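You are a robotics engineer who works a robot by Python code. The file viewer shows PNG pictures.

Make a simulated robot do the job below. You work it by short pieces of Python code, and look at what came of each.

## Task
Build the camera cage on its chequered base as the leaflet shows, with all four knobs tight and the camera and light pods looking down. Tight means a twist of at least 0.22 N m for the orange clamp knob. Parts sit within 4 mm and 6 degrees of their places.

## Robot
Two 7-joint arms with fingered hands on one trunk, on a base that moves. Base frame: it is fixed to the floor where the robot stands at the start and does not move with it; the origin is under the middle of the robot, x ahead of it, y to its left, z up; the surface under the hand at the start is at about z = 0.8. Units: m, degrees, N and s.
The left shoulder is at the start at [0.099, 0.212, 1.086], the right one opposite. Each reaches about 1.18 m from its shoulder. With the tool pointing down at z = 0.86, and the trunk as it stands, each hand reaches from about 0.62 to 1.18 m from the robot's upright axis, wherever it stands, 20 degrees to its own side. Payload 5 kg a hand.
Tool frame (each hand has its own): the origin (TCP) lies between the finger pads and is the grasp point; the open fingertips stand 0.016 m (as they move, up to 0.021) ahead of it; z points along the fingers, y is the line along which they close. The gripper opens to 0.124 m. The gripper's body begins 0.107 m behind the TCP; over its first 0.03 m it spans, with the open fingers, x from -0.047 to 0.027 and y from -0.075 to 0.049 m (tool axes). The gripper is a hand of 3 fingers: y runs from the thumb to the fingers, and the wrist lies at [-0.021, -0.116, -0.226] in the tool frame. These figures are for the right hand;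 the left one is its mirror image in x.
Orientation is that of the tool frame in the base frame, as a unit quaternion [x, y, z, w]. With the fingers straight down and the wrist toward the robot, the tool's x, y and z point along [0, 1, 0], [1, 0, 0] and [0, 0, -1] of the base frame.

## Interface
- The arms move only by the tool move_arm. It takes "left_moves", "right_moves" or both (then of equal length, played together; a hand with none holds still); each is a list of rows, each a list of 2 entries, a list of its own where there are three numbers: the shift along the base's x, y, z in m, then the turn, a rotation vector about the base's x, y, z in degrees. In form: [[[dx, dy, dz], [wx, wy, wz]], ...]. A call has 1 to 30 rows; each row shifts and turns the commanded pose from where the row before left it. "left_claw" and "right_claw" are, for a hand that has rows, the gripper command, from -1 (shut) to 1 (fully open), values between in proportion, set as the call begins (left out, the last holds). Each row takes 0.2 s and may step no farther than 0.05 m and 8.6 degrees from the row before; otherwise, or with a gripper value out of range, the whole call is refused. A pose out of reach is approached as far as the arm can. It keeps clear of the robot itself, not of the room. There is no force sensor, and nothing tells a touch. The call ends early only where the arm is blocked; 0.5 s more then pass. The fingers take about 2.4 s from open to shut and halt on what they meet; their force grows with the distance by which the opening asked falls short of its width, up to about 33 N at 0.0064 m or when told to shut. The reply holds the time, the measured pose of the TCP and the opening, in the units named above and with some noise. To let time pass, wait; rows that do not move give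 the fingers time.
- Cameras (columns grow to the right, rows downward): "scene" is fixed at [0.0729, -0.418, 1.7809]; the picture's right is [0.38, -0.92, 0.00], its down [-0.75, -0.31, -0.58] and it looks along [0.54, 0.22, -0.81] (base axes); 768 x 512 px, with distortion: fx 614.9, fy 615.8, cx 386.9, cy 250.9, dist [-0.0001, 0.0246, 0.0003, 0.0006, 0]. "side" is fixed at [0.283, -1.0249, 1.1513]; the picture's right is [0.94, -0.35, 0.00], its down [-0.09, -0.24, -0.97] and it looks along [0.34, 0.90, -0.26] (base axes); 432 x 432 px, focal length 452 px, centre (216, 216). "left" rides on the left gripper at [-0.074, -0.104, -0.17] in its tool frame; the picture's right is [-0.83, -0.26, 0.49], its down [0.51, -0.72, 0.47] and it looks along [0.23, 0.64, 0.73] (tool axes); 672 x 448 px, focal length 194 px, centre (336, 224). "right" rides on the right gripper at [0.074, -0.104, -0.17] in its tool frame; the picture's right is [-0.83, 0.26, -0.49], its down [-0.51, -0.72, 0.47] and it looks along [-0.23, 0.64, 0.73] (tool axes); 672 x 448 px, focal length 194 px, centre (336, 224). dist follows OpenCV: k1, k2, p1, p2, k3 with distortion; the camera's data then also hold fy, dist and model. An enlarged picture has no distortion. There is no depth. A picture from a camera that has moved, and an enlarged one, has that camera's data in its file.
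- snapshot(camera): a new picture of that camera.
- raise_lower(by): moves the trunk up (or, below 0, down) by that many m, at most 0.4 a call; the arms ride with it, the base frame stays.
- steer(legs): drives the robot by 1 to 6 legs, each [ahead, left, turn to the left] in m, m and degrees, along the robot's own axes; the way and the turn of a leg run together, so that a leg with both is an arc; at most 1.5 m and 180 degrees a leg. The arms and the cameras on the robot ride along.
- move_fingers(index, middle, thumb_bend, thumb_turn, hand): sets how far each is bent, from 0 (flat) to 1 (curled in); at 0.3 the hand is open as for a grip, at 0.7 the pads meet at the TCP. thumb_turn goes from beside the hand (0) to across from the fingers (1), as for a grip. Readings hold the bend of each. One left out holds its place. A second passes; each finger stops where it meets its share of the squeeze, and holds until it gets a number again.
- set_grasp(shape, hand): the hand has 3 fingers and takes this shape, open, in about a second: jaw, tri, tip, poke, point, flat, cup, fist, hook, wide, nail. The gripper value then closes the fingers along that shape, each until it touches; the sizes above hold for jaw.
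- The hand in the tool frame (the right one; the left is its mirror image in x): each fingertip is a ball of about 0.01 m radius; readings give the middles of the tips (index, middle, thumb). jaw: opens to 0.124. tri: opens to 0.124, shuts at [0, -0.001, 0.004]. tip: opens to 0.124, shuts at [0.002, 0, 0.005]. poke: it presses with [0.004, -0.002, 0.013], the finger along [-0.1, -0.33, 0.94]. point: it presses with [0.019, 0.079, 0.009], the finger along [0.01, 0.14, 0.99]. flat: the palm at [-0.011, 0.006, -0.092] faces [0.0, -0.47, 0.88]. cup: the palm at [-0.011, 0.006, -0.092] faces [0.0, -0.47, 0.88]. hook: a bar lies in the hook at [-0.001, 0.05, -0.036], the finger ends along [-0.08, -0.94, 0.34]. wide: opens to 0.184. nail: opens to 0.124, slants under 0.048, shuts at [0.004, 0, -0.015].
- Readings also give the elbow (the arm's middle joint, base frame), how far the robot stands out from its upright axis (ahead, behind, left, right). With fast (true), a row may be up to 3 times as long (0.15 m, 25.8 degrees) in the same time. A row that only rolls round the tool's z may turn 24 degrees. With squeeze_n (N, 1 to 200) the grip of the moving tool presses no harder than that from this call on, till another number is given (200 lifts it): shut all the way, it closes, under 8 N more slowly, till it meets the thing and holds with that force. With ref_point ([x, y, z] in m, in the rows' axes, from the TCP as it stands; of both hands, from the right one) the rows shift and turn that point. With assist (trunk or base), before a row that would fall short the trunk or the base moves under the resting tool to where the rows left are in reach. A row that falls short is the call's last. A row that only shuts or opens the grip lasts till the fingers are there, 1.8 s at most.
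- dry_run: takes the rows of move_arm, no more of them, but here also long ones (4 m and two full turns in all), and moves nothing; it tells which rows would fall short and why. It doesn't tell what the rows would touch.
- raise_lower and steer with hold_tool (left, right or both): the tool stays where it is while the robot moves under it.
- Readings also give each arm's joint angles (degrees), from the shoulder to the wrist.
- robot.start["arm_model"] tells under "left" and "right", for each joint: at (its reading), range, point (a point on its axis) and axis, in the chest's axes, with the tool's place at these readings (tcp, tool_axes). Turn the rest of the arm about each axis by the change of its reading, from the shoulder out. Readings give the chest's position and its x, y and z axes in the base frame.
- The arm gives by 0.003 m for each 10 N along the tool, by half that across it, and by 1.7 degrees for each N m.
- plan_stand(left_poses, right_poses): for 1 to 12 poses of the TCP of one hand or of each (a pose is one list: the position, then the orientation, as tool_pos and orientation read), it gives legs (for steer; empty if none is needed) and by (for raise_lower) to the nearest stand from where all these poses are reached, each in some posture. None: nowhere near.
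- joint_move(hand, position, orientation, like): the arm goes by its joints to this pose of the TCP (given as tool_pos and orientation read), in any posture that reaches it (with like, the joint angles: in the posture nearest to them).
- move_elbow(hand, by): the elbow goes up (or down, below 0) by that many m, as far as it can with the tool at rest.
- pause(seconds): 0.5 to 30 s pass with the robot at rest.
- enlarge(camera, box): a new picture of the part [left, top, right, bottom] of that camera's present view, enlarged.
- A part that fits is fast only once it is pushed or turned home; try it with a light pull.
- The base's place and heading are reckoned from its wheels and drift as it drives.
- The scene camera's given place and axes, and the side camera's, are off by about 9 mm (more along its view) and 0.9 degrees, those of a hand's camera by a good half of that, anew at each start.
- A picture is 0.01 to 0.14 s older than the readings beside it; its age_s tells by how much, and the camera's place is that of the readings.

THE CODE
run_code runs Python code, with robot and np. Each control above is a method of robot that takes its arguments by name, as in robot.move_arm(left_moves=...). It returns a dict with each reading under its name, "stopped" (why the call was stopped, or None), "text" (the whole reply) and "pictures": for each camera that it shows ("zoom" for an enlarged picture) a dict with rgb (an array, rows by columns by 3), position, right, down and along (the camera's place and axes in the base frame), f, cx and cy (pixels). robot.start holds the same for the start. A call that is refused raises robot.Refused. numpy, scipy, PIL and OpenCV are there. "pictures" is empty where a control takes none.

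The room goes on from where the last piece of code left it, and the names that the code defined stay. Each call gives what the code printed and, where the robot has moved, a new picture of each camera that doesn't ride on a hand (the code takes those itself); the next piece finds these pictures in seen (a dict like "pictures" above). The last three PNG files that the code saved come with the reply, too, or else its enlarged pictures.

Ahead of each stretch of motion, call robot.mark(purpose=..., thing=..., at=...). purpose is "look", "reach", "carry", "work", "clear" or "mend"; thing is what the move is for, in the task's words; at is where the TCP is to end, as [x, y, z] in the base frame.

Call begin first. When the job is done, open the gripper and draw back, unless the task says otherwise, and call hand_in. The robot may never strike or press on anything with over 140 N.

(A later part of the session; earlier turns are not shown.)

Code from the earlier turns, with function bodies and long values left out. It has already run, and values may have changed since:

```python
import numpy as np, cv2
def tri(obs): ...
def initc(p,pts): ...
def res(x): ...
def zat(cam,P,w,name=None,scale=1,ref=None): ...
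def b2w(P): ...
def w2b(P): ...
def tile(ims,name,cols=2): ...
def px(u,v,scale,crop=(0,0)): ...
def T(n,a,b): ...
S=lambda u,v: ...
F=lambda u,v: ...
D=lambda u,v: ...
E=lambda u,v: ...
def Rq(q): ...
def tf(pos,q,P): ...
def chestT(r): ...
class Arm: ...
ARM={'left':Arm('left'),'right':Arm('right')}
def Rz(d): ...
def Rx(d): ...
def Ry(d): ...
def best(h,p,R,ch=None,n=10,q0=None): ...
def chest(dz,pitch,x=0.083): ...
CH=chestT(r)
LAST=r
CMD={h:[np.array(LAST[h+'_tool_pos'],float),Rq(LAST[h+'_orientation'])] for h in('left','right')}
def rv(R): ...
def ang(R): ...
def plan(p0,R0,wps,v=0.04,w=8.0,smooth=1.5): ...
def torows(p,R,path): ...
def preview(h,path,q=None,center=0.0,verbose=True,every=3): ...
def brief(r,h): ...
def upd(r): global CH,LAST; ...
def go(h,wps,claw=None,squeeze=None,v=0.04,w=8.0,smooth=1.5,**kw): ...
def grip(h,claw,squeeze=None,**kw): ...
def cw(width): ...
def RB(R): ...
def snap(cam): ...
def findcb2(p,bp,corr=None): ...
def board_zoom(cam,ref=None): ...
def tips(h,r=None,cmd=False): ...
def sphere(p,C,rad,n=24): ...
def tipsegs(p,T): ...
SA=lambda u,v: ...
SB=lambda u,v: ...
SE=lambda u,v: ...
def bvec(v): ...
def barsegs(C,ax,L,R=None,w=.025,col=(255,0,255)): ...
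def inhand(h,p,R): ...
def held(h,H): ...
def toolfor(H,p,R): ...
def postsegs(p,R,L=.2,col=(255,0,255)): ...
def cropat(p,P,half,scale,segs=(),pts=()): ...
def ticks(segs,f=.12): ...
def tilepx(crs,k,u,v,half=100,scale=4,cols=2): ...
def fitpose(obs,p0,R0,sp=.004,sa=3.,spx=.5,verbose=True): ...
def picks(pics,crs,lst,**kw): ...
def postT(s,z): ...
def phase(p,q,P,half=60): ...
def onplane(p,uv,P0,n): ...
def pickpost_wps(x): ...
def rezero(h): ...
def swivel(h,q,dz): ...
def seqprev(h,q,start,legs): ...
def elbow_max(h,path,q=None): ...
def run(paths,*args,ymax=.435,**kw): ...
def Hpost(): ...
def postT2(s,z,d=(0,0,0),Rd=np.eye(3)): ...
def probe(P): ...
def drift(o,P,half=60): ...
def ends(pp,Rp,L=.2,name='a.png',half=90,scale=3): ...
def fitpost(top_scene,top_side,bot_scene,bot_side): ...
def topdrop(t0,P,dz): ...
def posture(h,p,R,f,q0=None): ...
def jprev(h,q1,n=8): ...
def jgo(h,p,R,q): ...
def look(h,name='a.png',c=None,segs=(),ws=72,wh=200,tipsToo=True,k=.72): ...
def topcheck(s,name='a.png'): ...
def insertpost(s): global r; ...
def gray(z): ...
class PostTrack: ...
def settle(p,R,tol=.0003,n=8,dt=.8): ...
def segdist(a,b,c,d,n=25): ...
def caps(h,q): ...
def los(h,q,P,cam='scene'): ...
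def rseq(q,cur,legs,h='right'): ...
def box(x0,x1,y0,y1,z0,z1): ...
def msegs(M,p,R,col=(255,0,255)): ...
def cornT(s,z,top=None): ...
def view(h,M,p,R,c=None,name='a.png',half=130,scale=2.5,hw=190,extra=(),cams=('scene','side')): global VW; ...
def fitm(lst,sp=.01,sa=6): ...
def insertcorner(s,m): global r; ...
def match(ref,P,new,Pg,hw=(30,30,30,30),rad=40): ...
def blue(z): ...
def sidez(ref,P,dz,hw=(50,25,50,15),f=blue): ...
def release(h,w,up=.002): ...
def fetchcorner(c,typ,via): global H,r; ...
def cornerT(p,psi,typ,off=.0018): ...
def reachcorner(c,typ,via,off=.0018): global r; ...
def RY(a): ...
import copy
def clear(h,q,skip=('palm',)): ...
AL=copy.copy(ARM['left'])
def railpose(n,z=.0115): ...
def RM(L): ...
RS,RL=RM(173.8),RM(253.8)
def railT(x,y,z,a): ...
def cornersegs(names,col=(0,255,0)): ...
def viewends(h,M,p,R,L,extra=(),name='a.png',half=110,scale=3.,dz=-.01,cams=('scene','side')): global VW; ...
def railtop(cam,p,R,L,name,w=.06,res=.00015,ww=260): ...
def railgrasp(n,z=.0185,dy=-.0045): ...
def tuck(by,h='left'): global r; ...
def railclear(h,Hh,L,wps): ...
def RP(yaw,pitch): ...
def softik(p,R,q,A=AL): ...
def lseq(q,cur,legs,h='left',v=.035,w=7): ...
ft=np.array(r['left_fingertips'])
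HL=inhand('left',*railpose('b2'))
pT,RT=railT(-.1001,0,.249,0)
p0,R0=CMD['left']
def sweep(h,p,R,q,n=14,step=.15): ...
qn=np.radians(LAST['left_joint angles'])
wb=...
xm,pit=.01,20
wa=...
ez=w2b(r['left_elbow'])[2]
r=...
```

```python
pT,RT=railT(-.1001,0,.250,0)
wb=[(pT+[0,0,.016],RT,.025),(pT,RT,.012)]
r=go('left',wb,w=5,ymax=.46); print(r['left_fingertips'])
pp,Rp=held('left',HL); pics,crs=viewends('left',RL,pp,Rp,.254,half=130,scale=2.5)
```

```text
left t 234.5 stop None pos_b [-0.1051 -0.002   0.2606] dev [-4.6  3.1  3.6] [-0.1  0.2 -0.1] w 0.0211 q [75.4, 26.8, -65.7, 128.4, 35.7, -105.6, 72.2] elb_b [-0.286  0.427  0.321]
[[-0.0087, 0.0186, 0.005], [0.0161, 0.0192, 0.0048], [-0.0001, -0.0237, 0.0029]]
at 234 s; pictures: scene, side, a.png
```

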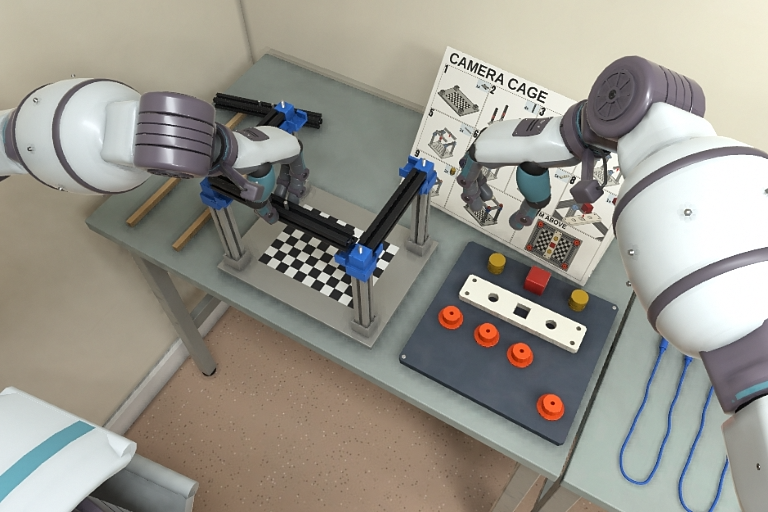

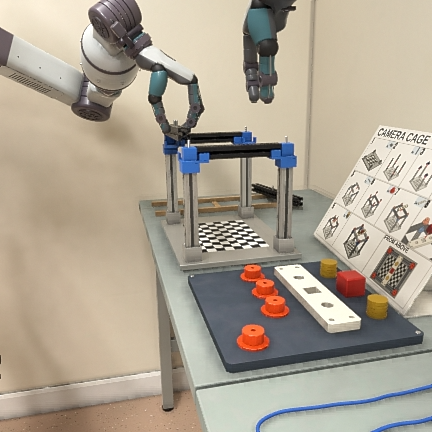

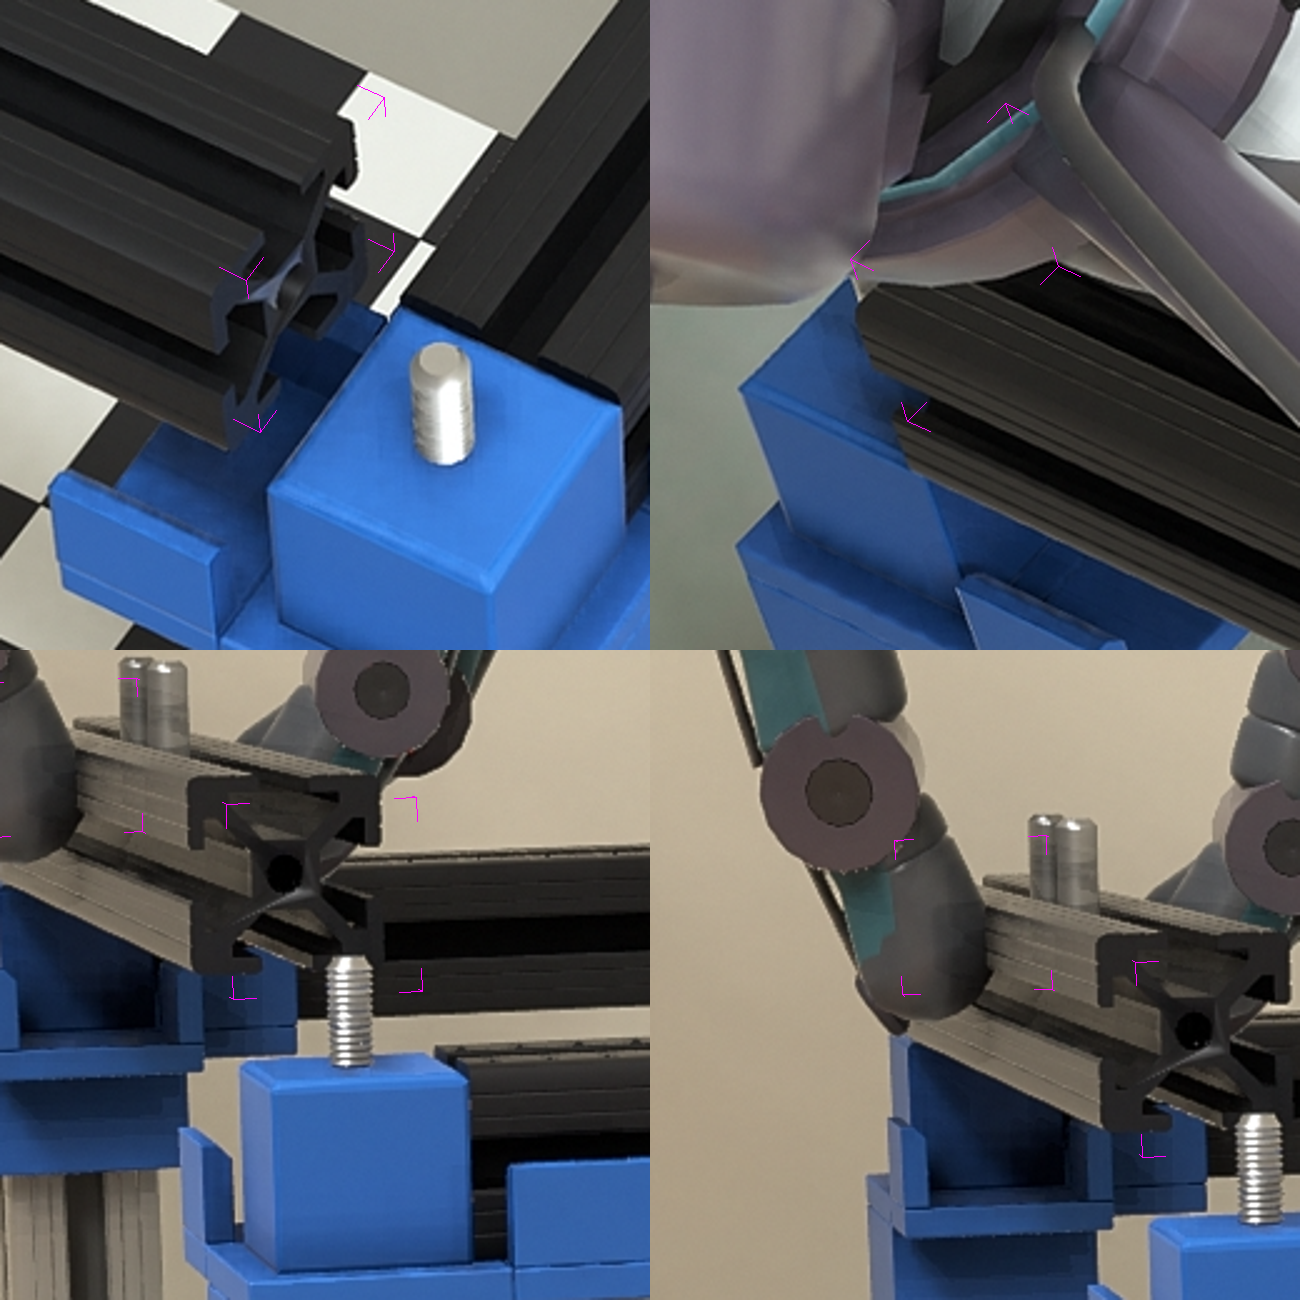

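```python
p1_,R1_=fitm([(0,(12.5,-126.9,12.5),352,117),(0,(-12.5,-126.9,12.5),212,298),(0,(-12.5,-126.9,-12.5),227,453),(0,(12.5,-126.9,-12.5),366,268),(1,(-12.5,126.9,12.5),851,303),(1,(-12.5,126.9,-12.5),912,471),
 (2,(-12.5,-126.9,12.5),187,779),(2,(12.5,-126.9,12.5),377,773),(2,(-12.5,-126.9,-12.5),193,974),(2,(12.5,-126.9,-12.5),384,967),(3,(12.5,126.9,12.5),1022,873),(3,(0,-16,24),1076,819),(3,(0,16,24),1046,815)],sa=4)
RLP=RL+[(np.array([0,s*.016,.0125]),np.array([0,s*.016,.024])) for s in(-1,1)]
pp,Rp=p1_,R1_; pics,crs=viewends('left',RLP,pp,Rp,.254,half=130,scale=2.5,extra=cornersegs(['NL','NR']))
```

```text
shift_b mm [-3.48 -0.1  -1.07] rot_b [-2.02  0.43 -0.78] res px [1.9 1.8 2.  2.3 0.7 0.9 0.8 0.1 0.4 0.8 6.2 1.5 0.8]
at [-0.1036 -0.0001  0.2489]
at 234 s; pictures: a.png
```

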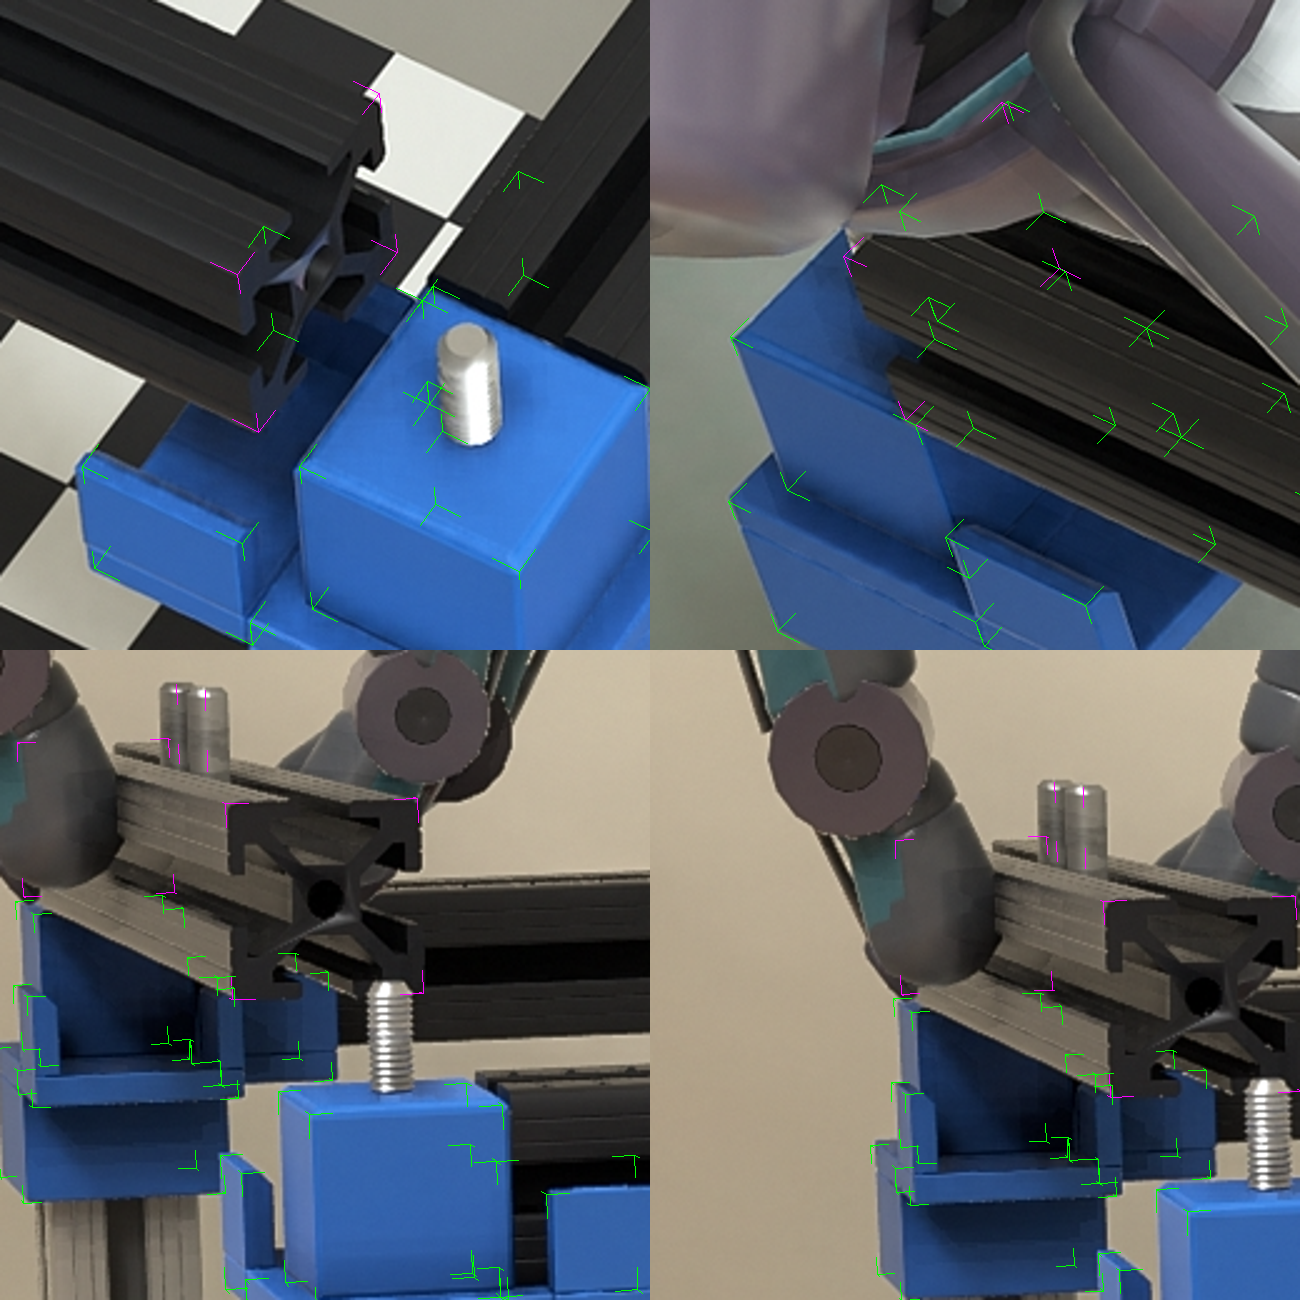

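```python
HL=inhand('left',p1_,R1_)
r=go('left',[(*railT(-.0999,-.0001,.248,0),.003),(*railT(-.0999,-.0001,.2438,0),.003)],smooth=1,w=2,ymax=.46)
pp,Rp=held('left',HL); pics,crs=viewends('left',RLP,pp,Rp,.254,half=130,scale=2.5)
```

```text
left t 235.6 stop None pos_b [-0.1006 -0.0017  0.2563] dev [-3.7  3.6  4.5] [-0.   0.2  0.1] w 0.0217 q [76.0, 25.8, -67.0, 127.5, 34.3, -107.2, 72.1] elb_b [-0.282  0.421  0.327]
at 236 s; pictures: scene, side, a.png
```

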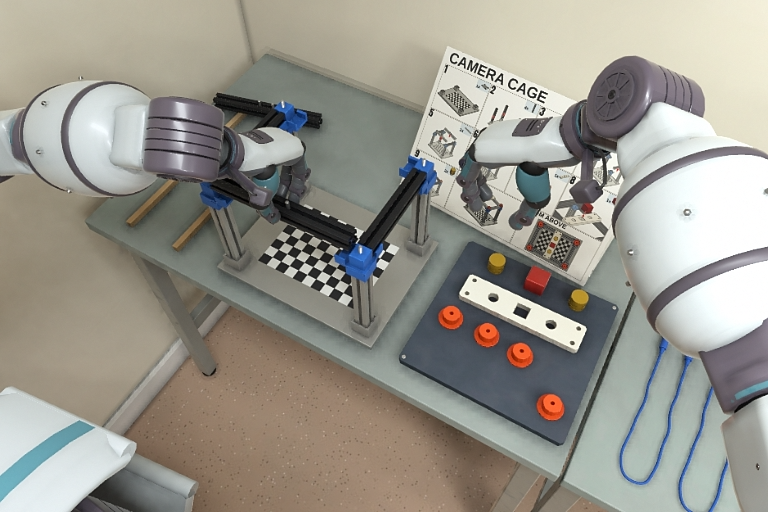

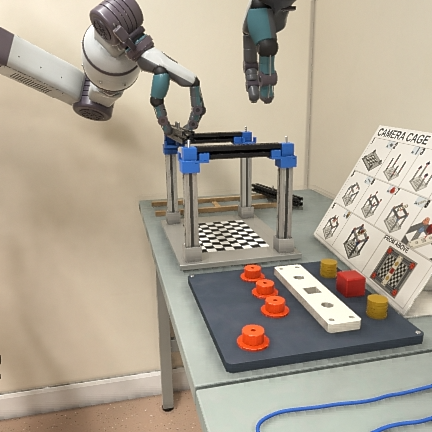

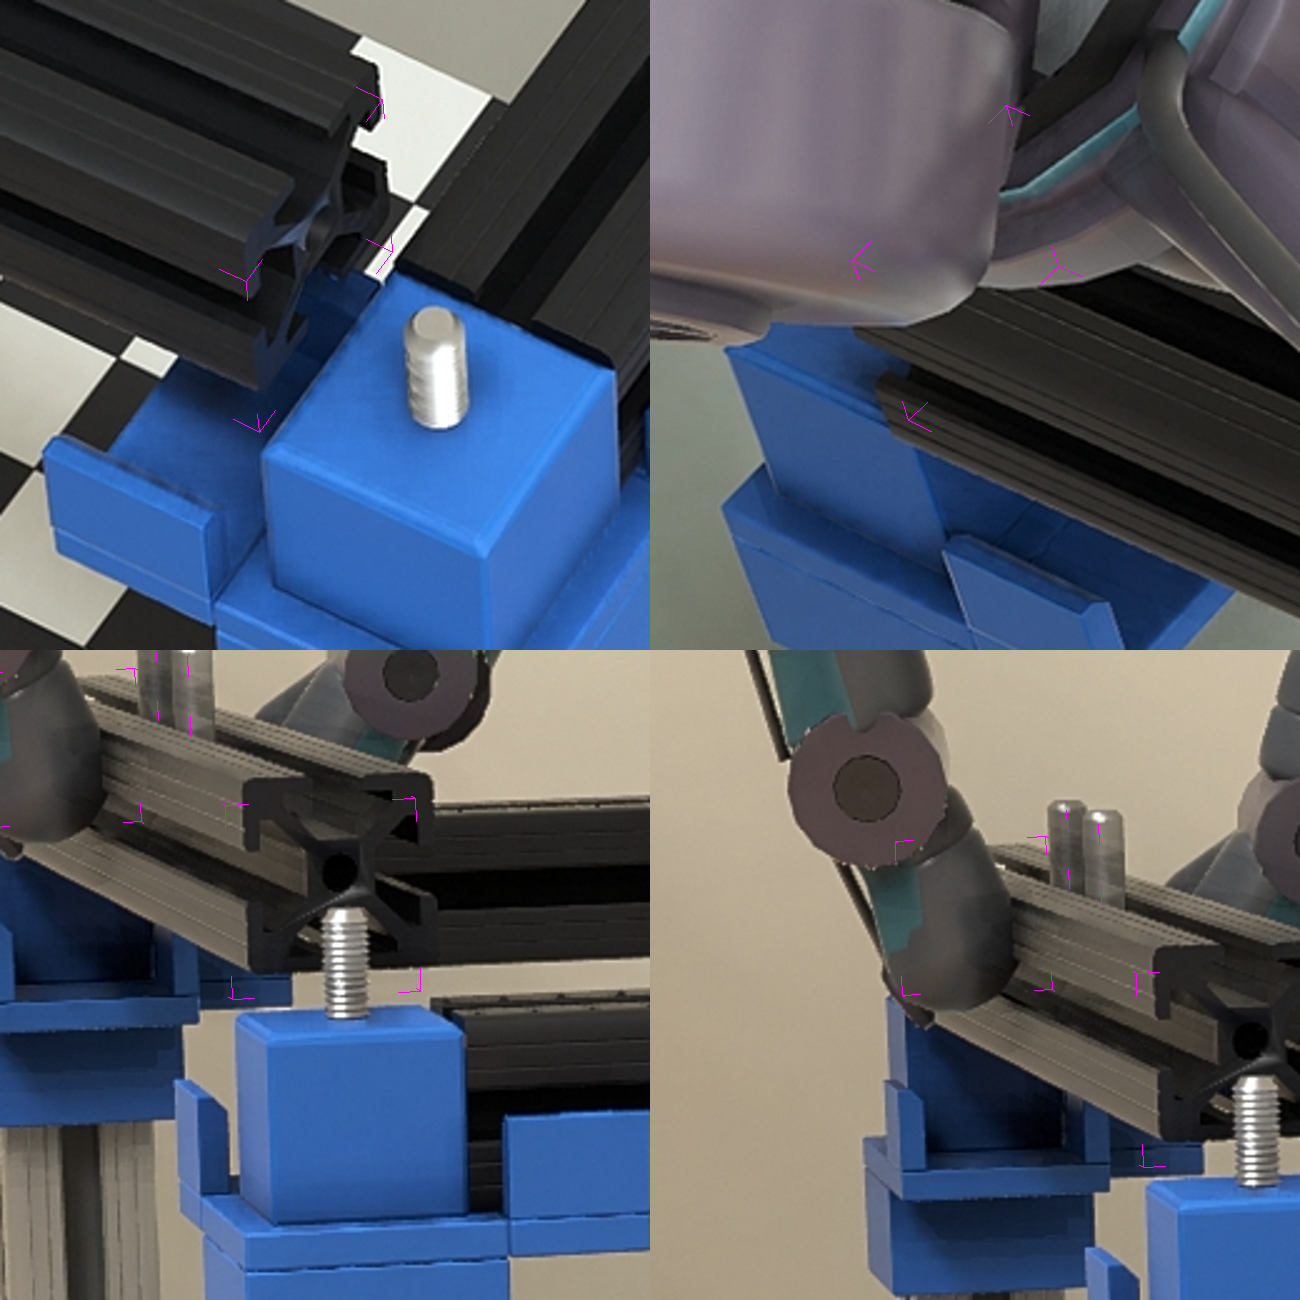

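```python
p1_,R1_=fitm([(0,(12.5,-126.9,12.5),378,65),(0,(-12.5,-126.9,12.5),243,243),(0,(-12.5,-126.9,-12.5),260,391),(0,(12.5,-126.9,-12.5),391,214),(1,(-12.5,126.9,-12.5),894,435),(1,(-12.5,126.9,-3.3),877,378),
 (2,(-12.5,-126.9,12.5),243,781),(2,(12.5,-126.9,12.5),432,773),(2,(-12.5,-126.9,-12.5),250,975),(2,(12.5,-126.9,-12.5),439,966),(3,(0,-16,24),1104,811),(3,(0,16,24),1066,801)],sa=4)
print('ends bottom',w2b(p1_+R1_@[0,.1269,-.0125]),w2b(p1_+R1_@[0,-.1269,-.0125]),LAST['left_fingertips'])
e=robot.snapshot(camera='left')['pictures']['left']
ims=[]
for s in(1,-1):
    c=p1_+R1_@[0,s*.127,-.01]; z=zat('left',c,112); ims.append(cropat(z,c,200,1.8,segs=ticks(msegs(RL,p1_,R1_))+cornersegs(['NL','NR']))[0])
tile(ims,'b.png',2)
```

```text
shift_b mm [0.46 1.47 0.82] rot_b [-0.96  0.03  0.9 ] res px [3.6 1.7 0.8 1.2 0.3 1.7 0.7 0.6 0.5 1.  2.  1.9]
at [-0.0994  0.0014  0.2446]
ends bottom [-0.1014  0.128   0.23  ] [-0.0974 -0.1257  0.2342] [[-0.0077, 0.0187, 0.0052], [0.0161, 0.0192, 0.0048], [-0.0001, -0.0237, 0.0029]]
at 236 s; pictures: b.png
```

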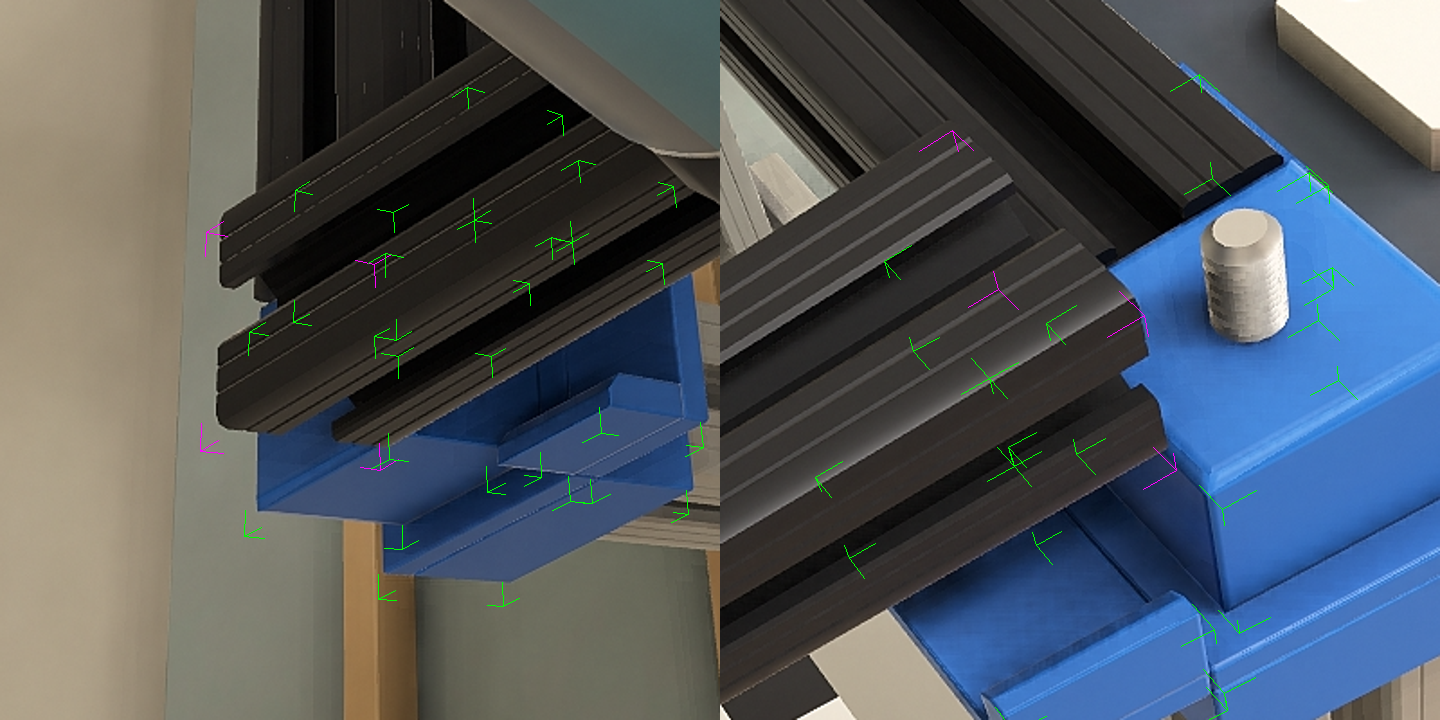

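```python
HL=inhand('left',p1_,R1_)
Tt=lambda z,y=-.0001,t=-.5:toolfor(HL,b2w([-.0999,y,z]),RB(Rx(t)))
r=go('left',[(*Tt(.2445),.002),(*Tt(.2375),.002)],smooth=1,w=1,ymax=.46); print(r['left_fingertips'])
pp,Rp=held('left',HL); pics,crs=viewends('left',RLP,pp,Rp,.254,half=130,scale=2.5)
```

```text
left t 237.3 stop None pos_b [-0.1016 -0.0036  0.2484] dev [-4.3  3.3  3.8] [0.2 0.1 0.4] w 0.0211 q [75.7, 25.7, -68.0, 127.4, 33.2, -107.0, 71.8] elb_b [-0.282  0.417  0.319]
[[-0.0077, 0.0187, 0.0052], [0.0161, 0.0192, 0.0048], [-0.0001, -0.0237, 0.0029]]
at 237 s; pictures: scene, side, a.png
```

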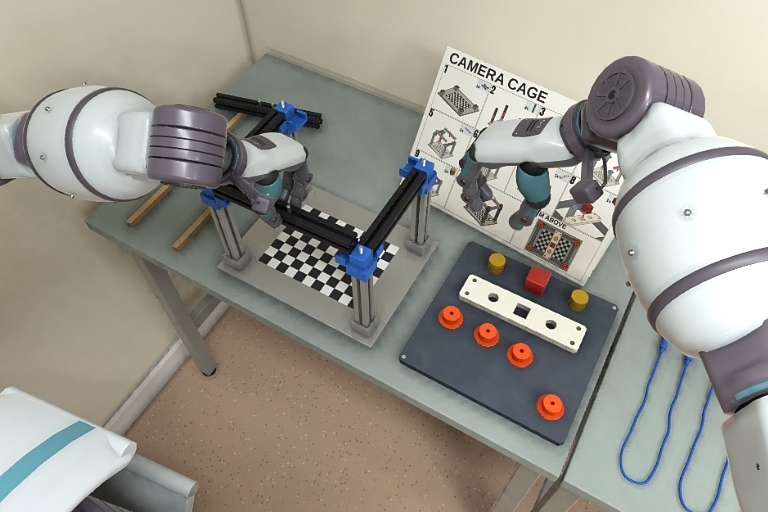

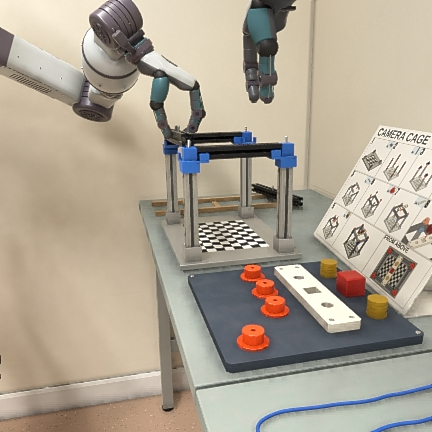

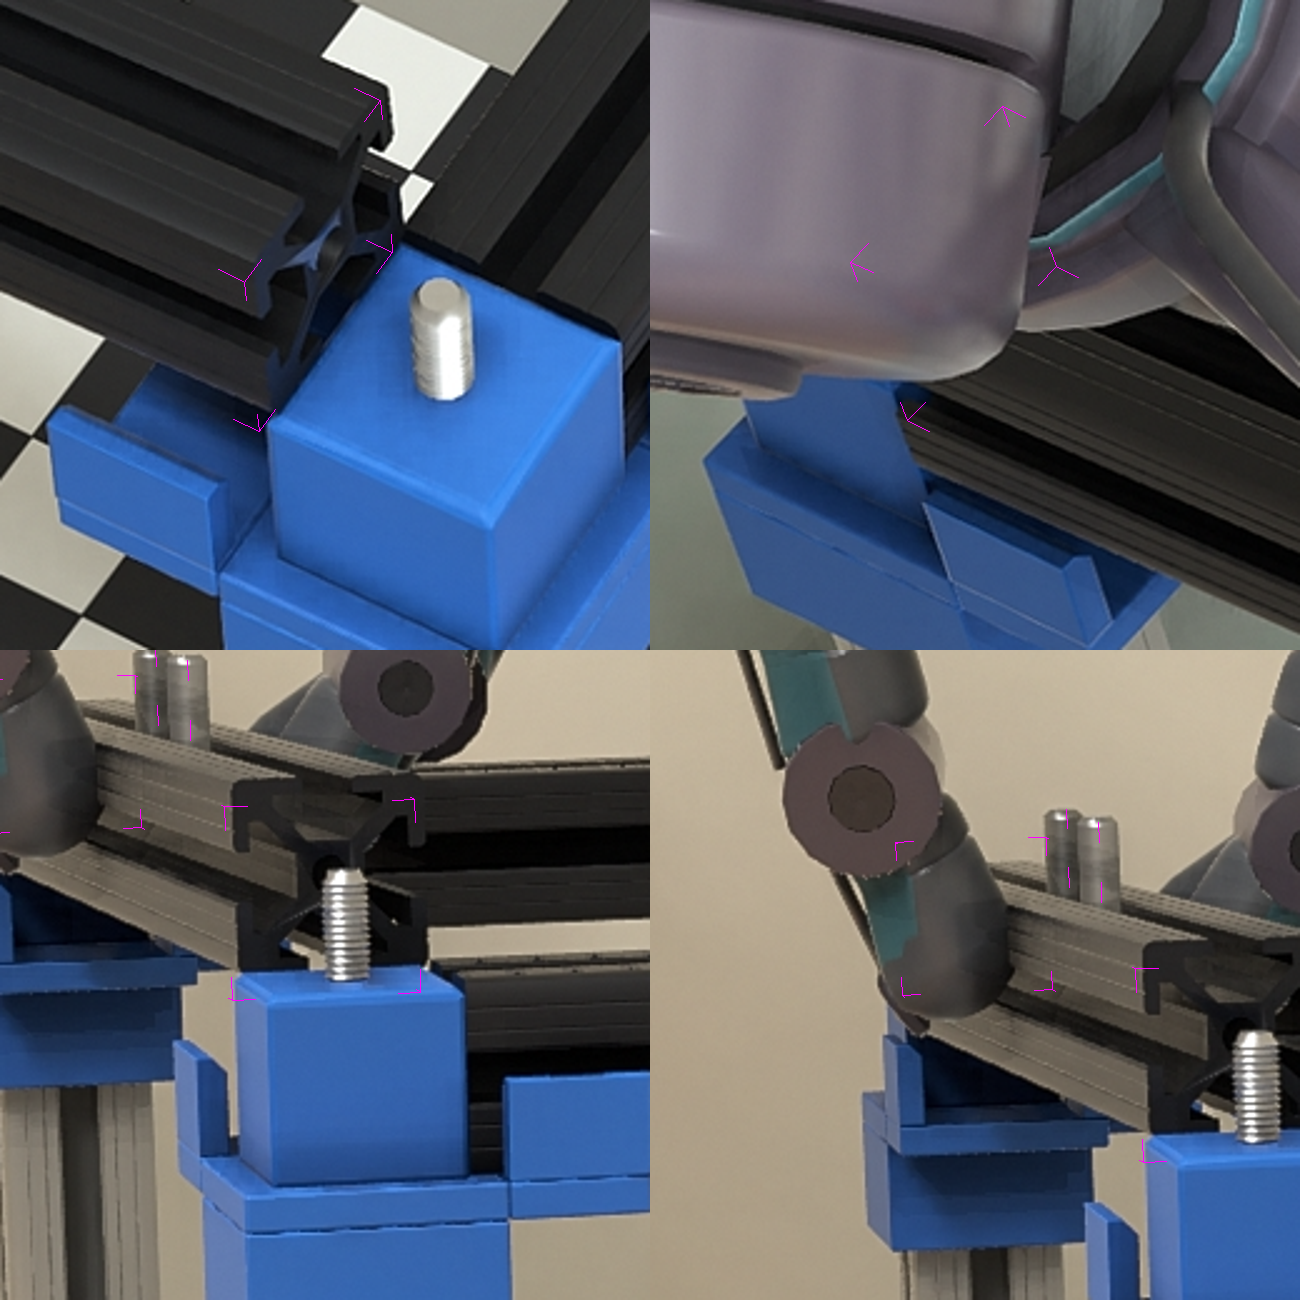

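```python
p1_,R1_=fitm([(0,(12.5,-126.9,12.5),389,84),(0,(-12.5,-126.9,12.5),254,263),(0,(-12.5,-126.9,-12.5),270,411),(0,(12.5,-126.9,-12.5),402,234),(1,(-12.5,126.9,-12.5),918,463),
 (2,(-12.5,-126.9,12.5),232,782),(2,(12.5,-126.9,12.5),421,775),(3,(0,-16,24),1099,817),(3,(0,16,24),1064,810)],sa=4)
print('ends bottom',w2b(p1_+R1_@[0,.1269,-.0125]),w2b(p1_+R1_@[0,-.1269,-.0125]))
ims=[]
for cam in('scene','left'):
  for s in(1,-1):
    c=p1_+R1_@[0,s*.127,-.012]; z=zat(cam,c,112 if cam=='left' else 128); ims.append(cropat(z,c,200 if cam=='left' else 130,1.6 if cam=='left' else 2.46,segs=cornersegs(['NL','NR']) if cam=='scene' else [])[0])
tile(ims,'b.png',2)
```

```text
shift_b mm [-0.48 -1.1  -0.13] rot_b [-1.53  0.37  0.5 ] res px [2.3 1.3 2.  1.2 2.  0.7 0.3 1.5 1.3]
at [-0.1004 -0.0012  0.2374]
ends bottom [-0.1016  0.1252  0.2204] [-0.0993 -0.1285  0.2294]
at 237 s; pictures: b.png
```

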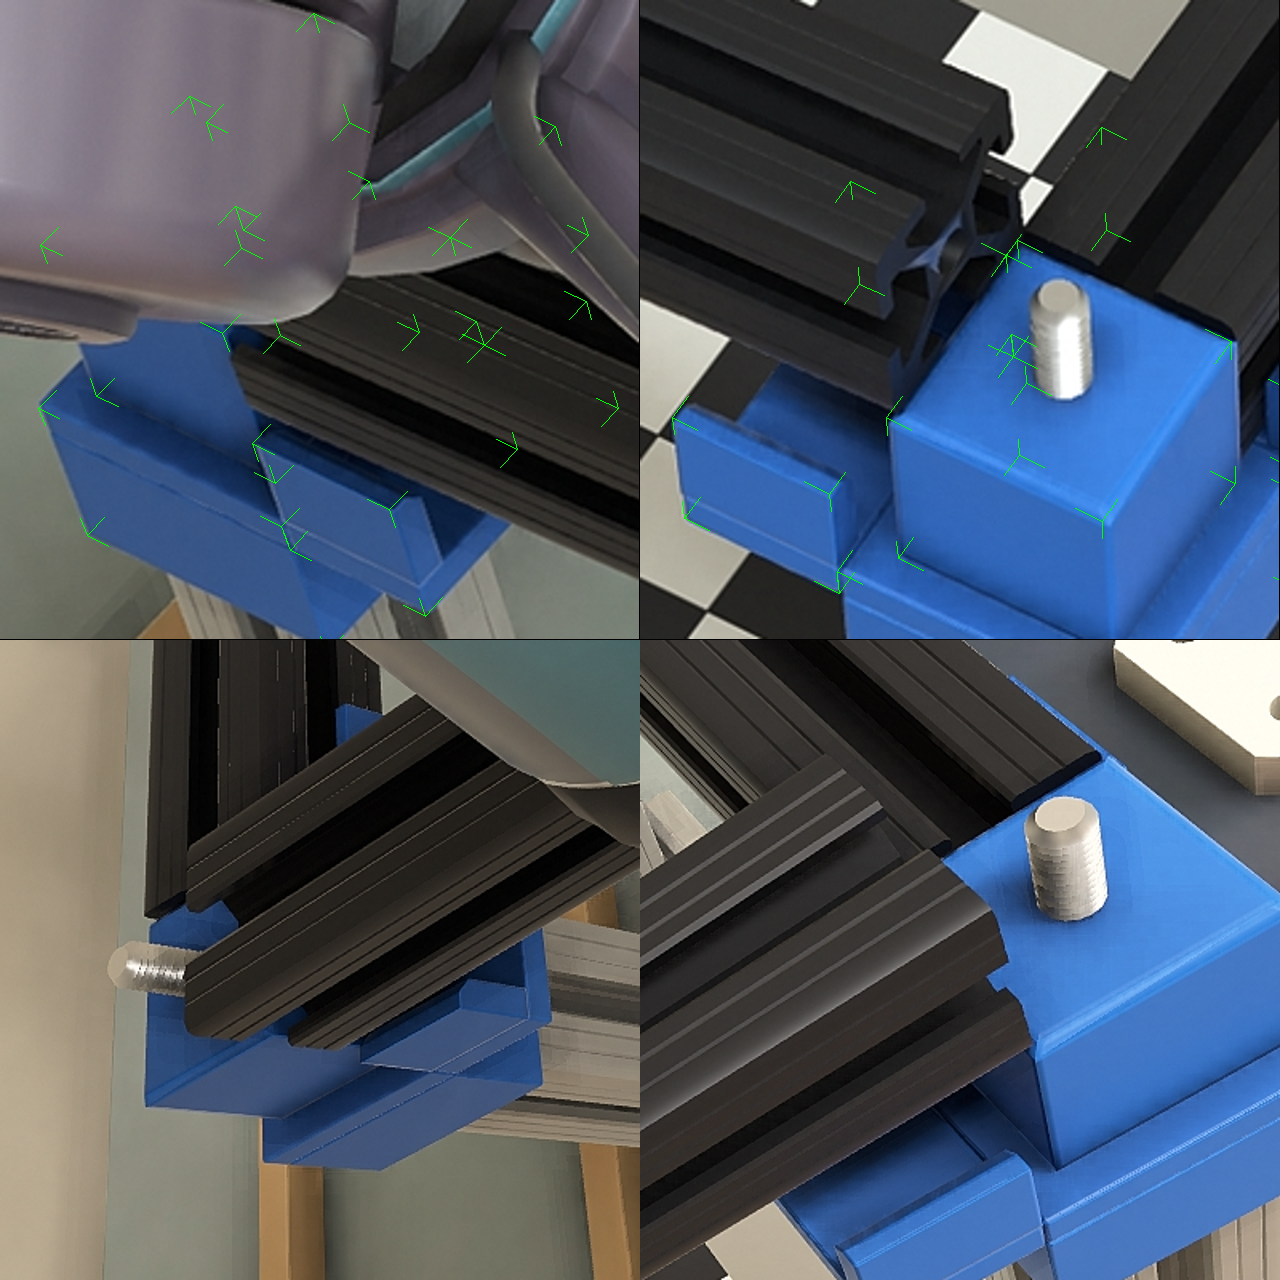

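```python
Tt=lambda z,y=-.0001,t=-.5,x=-.0995:toolfor(HL,b2w([x,y,z]),RB(Rz(-.3)@Rx(t)))
r=go('left',[(*Tt(.2385,.0016,-.3),.0015),(*Tt(.2335,.0016,.5),.002)],smooth=1,w=.7,ymax=.46); print(r['left_fingertips'])
pp,Rp=held('left',HL); pics,crs=viewends('left',RLP,pp,Rp,.254,half=130,scale=2.5,dz=-.005)
```

```text
left t 238.5 stop None pos_b [-0.1    -0.0021  0.2453] dev [-3.   3.1  4.8] [0.1 0.2 0.1] w 0.0209 q [75.8, 25.7, -68.5, 127.1, 33.0, -107.0, 70.9] elb_b [-0.282  0.417  0.319]
[[-0.008, 0.019, 0.0043], [0.0161, 0.0192, 0.0048], [-0.0017, -0.0231, 0.0035]]
at 238 s; pictures: scene, side, a.png
```

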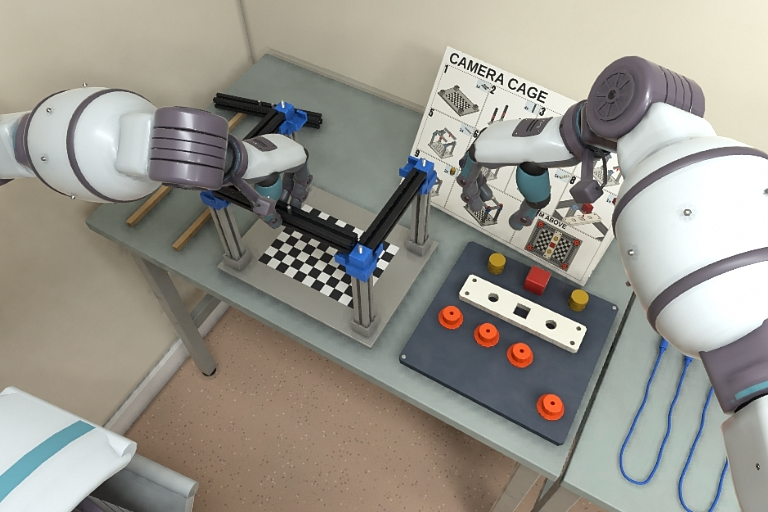

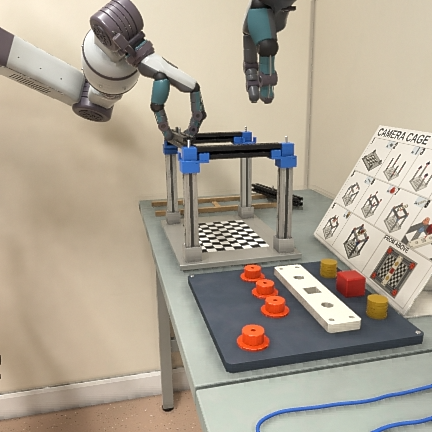

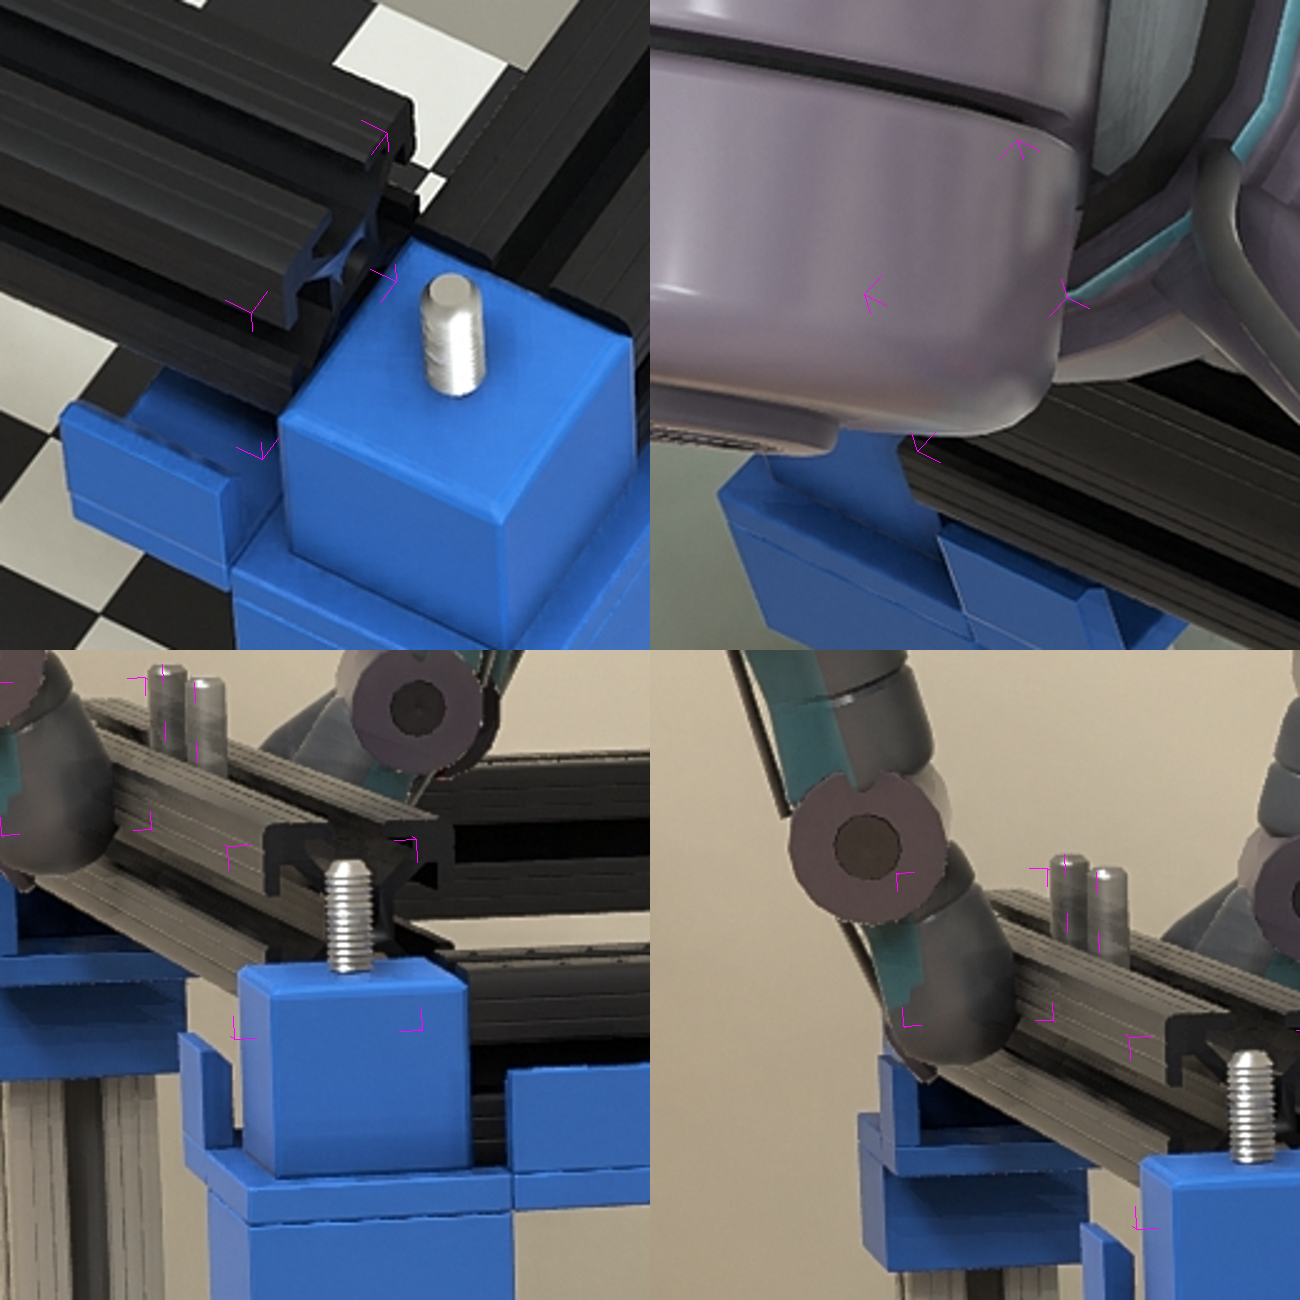

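```python
p1_,R1_=fitm([(0,(12.5,-126.9,12.5),413,100),(0,(-12.5,-126.9,12.5),283,279),(1,(-12.5,126.9,-12.5),916,501),(1,(-12.5,126.9,-3.3),899,444),
 (2,(-12.5,-126.9,12.5),263,826),(2,(12.5,-126.9,12.5),452,819),(3,(0,-16,24),1108,867),(3,(0,16,24),1069,855)],sa=4)
print('ends bottom',w2b(p1_+R1_@[0,.1269,-.0125]),w2b(p1_+R1_@[0,-.1269,-.0125]))
ims=[]
for cam in('scene','left'):
  for s in(1,-1):
    c=p1_+R1_@[0,s*.127,-.012]; z=zat(cam,c,112 if cam=='left' else 128); ims.append(cropat(z,c,200 if cam=='left' else 130,1.6 if cam=='left' else 2.46,segs=cornersegs(['NL','NR'])+ticks(msegs(RL,p1_,R1_)) if cam=='scene' else [])[0])
tile(ims,'b.png',2)
```

```text
shift_b mm [-0.09 -1.58 -0.43] rot_b [-1.29  1.83  1.55] res px [1.1 1.3 0.4 1.1 2.4 3.1 2.9 2.3]
at [-0.0996  0.      0.2331]
ends bottom [-0.1028  0.1267  0.2189] [-0.0972 -0.127   0.2223]
at 238 s; pictures: b.png
```

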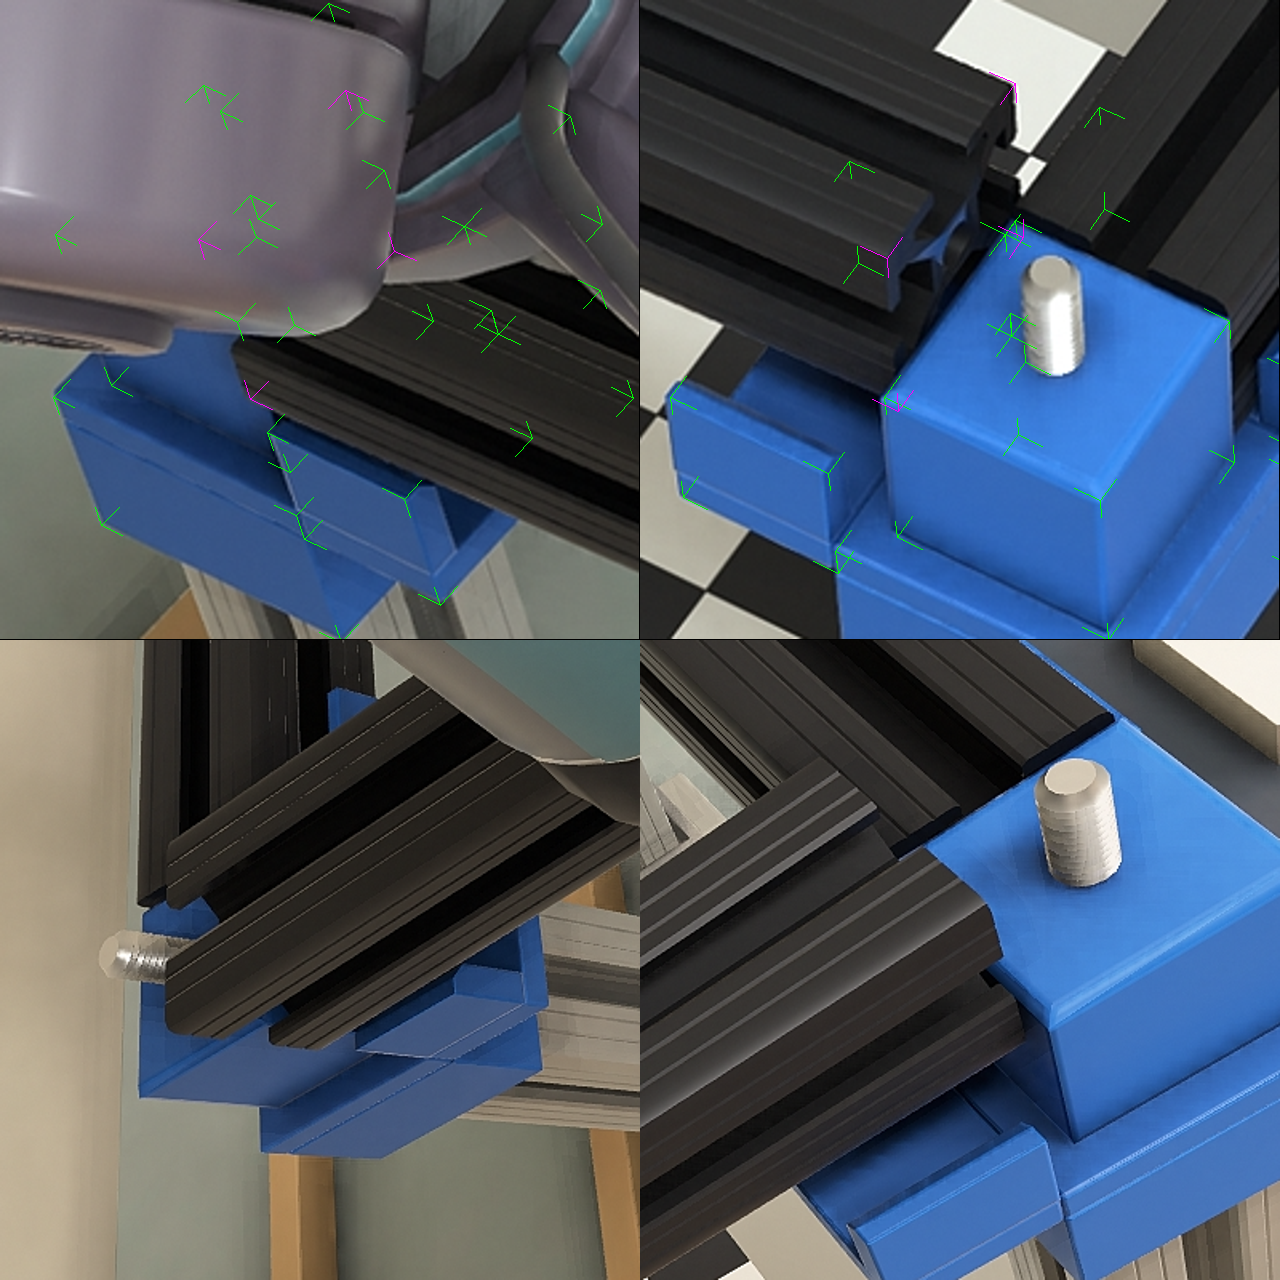

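```python
HL=inhand('left',p1_,R1_)
Tt=lambda z,t=0,a=-.15:toolfor(HL,b2w([-.0999,.0001,z]),RB(Rz(a)@Rx(t)))
r=go('left',[(*Tt(.2338,-.4),.0015),(*Tt(.228,0),.002)],smooth=1,w=.8,ymax=.46); print(r['left_fingertips'])
pp,Rp=held('left',HL); pics,crs=viewends('left',RLP,pp,Rp,.254,half=130,scale=2.5,dz=-.005)
```

```text
left t 240.1 stop None pos_b [-0.1014 -0.0019  0.2381] dev [-3.8  3.5  2.7] [0.  0.3 0.1] w 0.0209 q [75.5, 26.3, -69.8, 127.9, 30.7, -105.6, 70.0] elb_b [-0.285  0.422  0.321]
[[-0.008, 0.019, 0.0043], [0.0161, 0.0192, 0.0048], [-0.0017, -0.0231, 0.0035]]
at 240 s; pictures: scene, side, a.png
```

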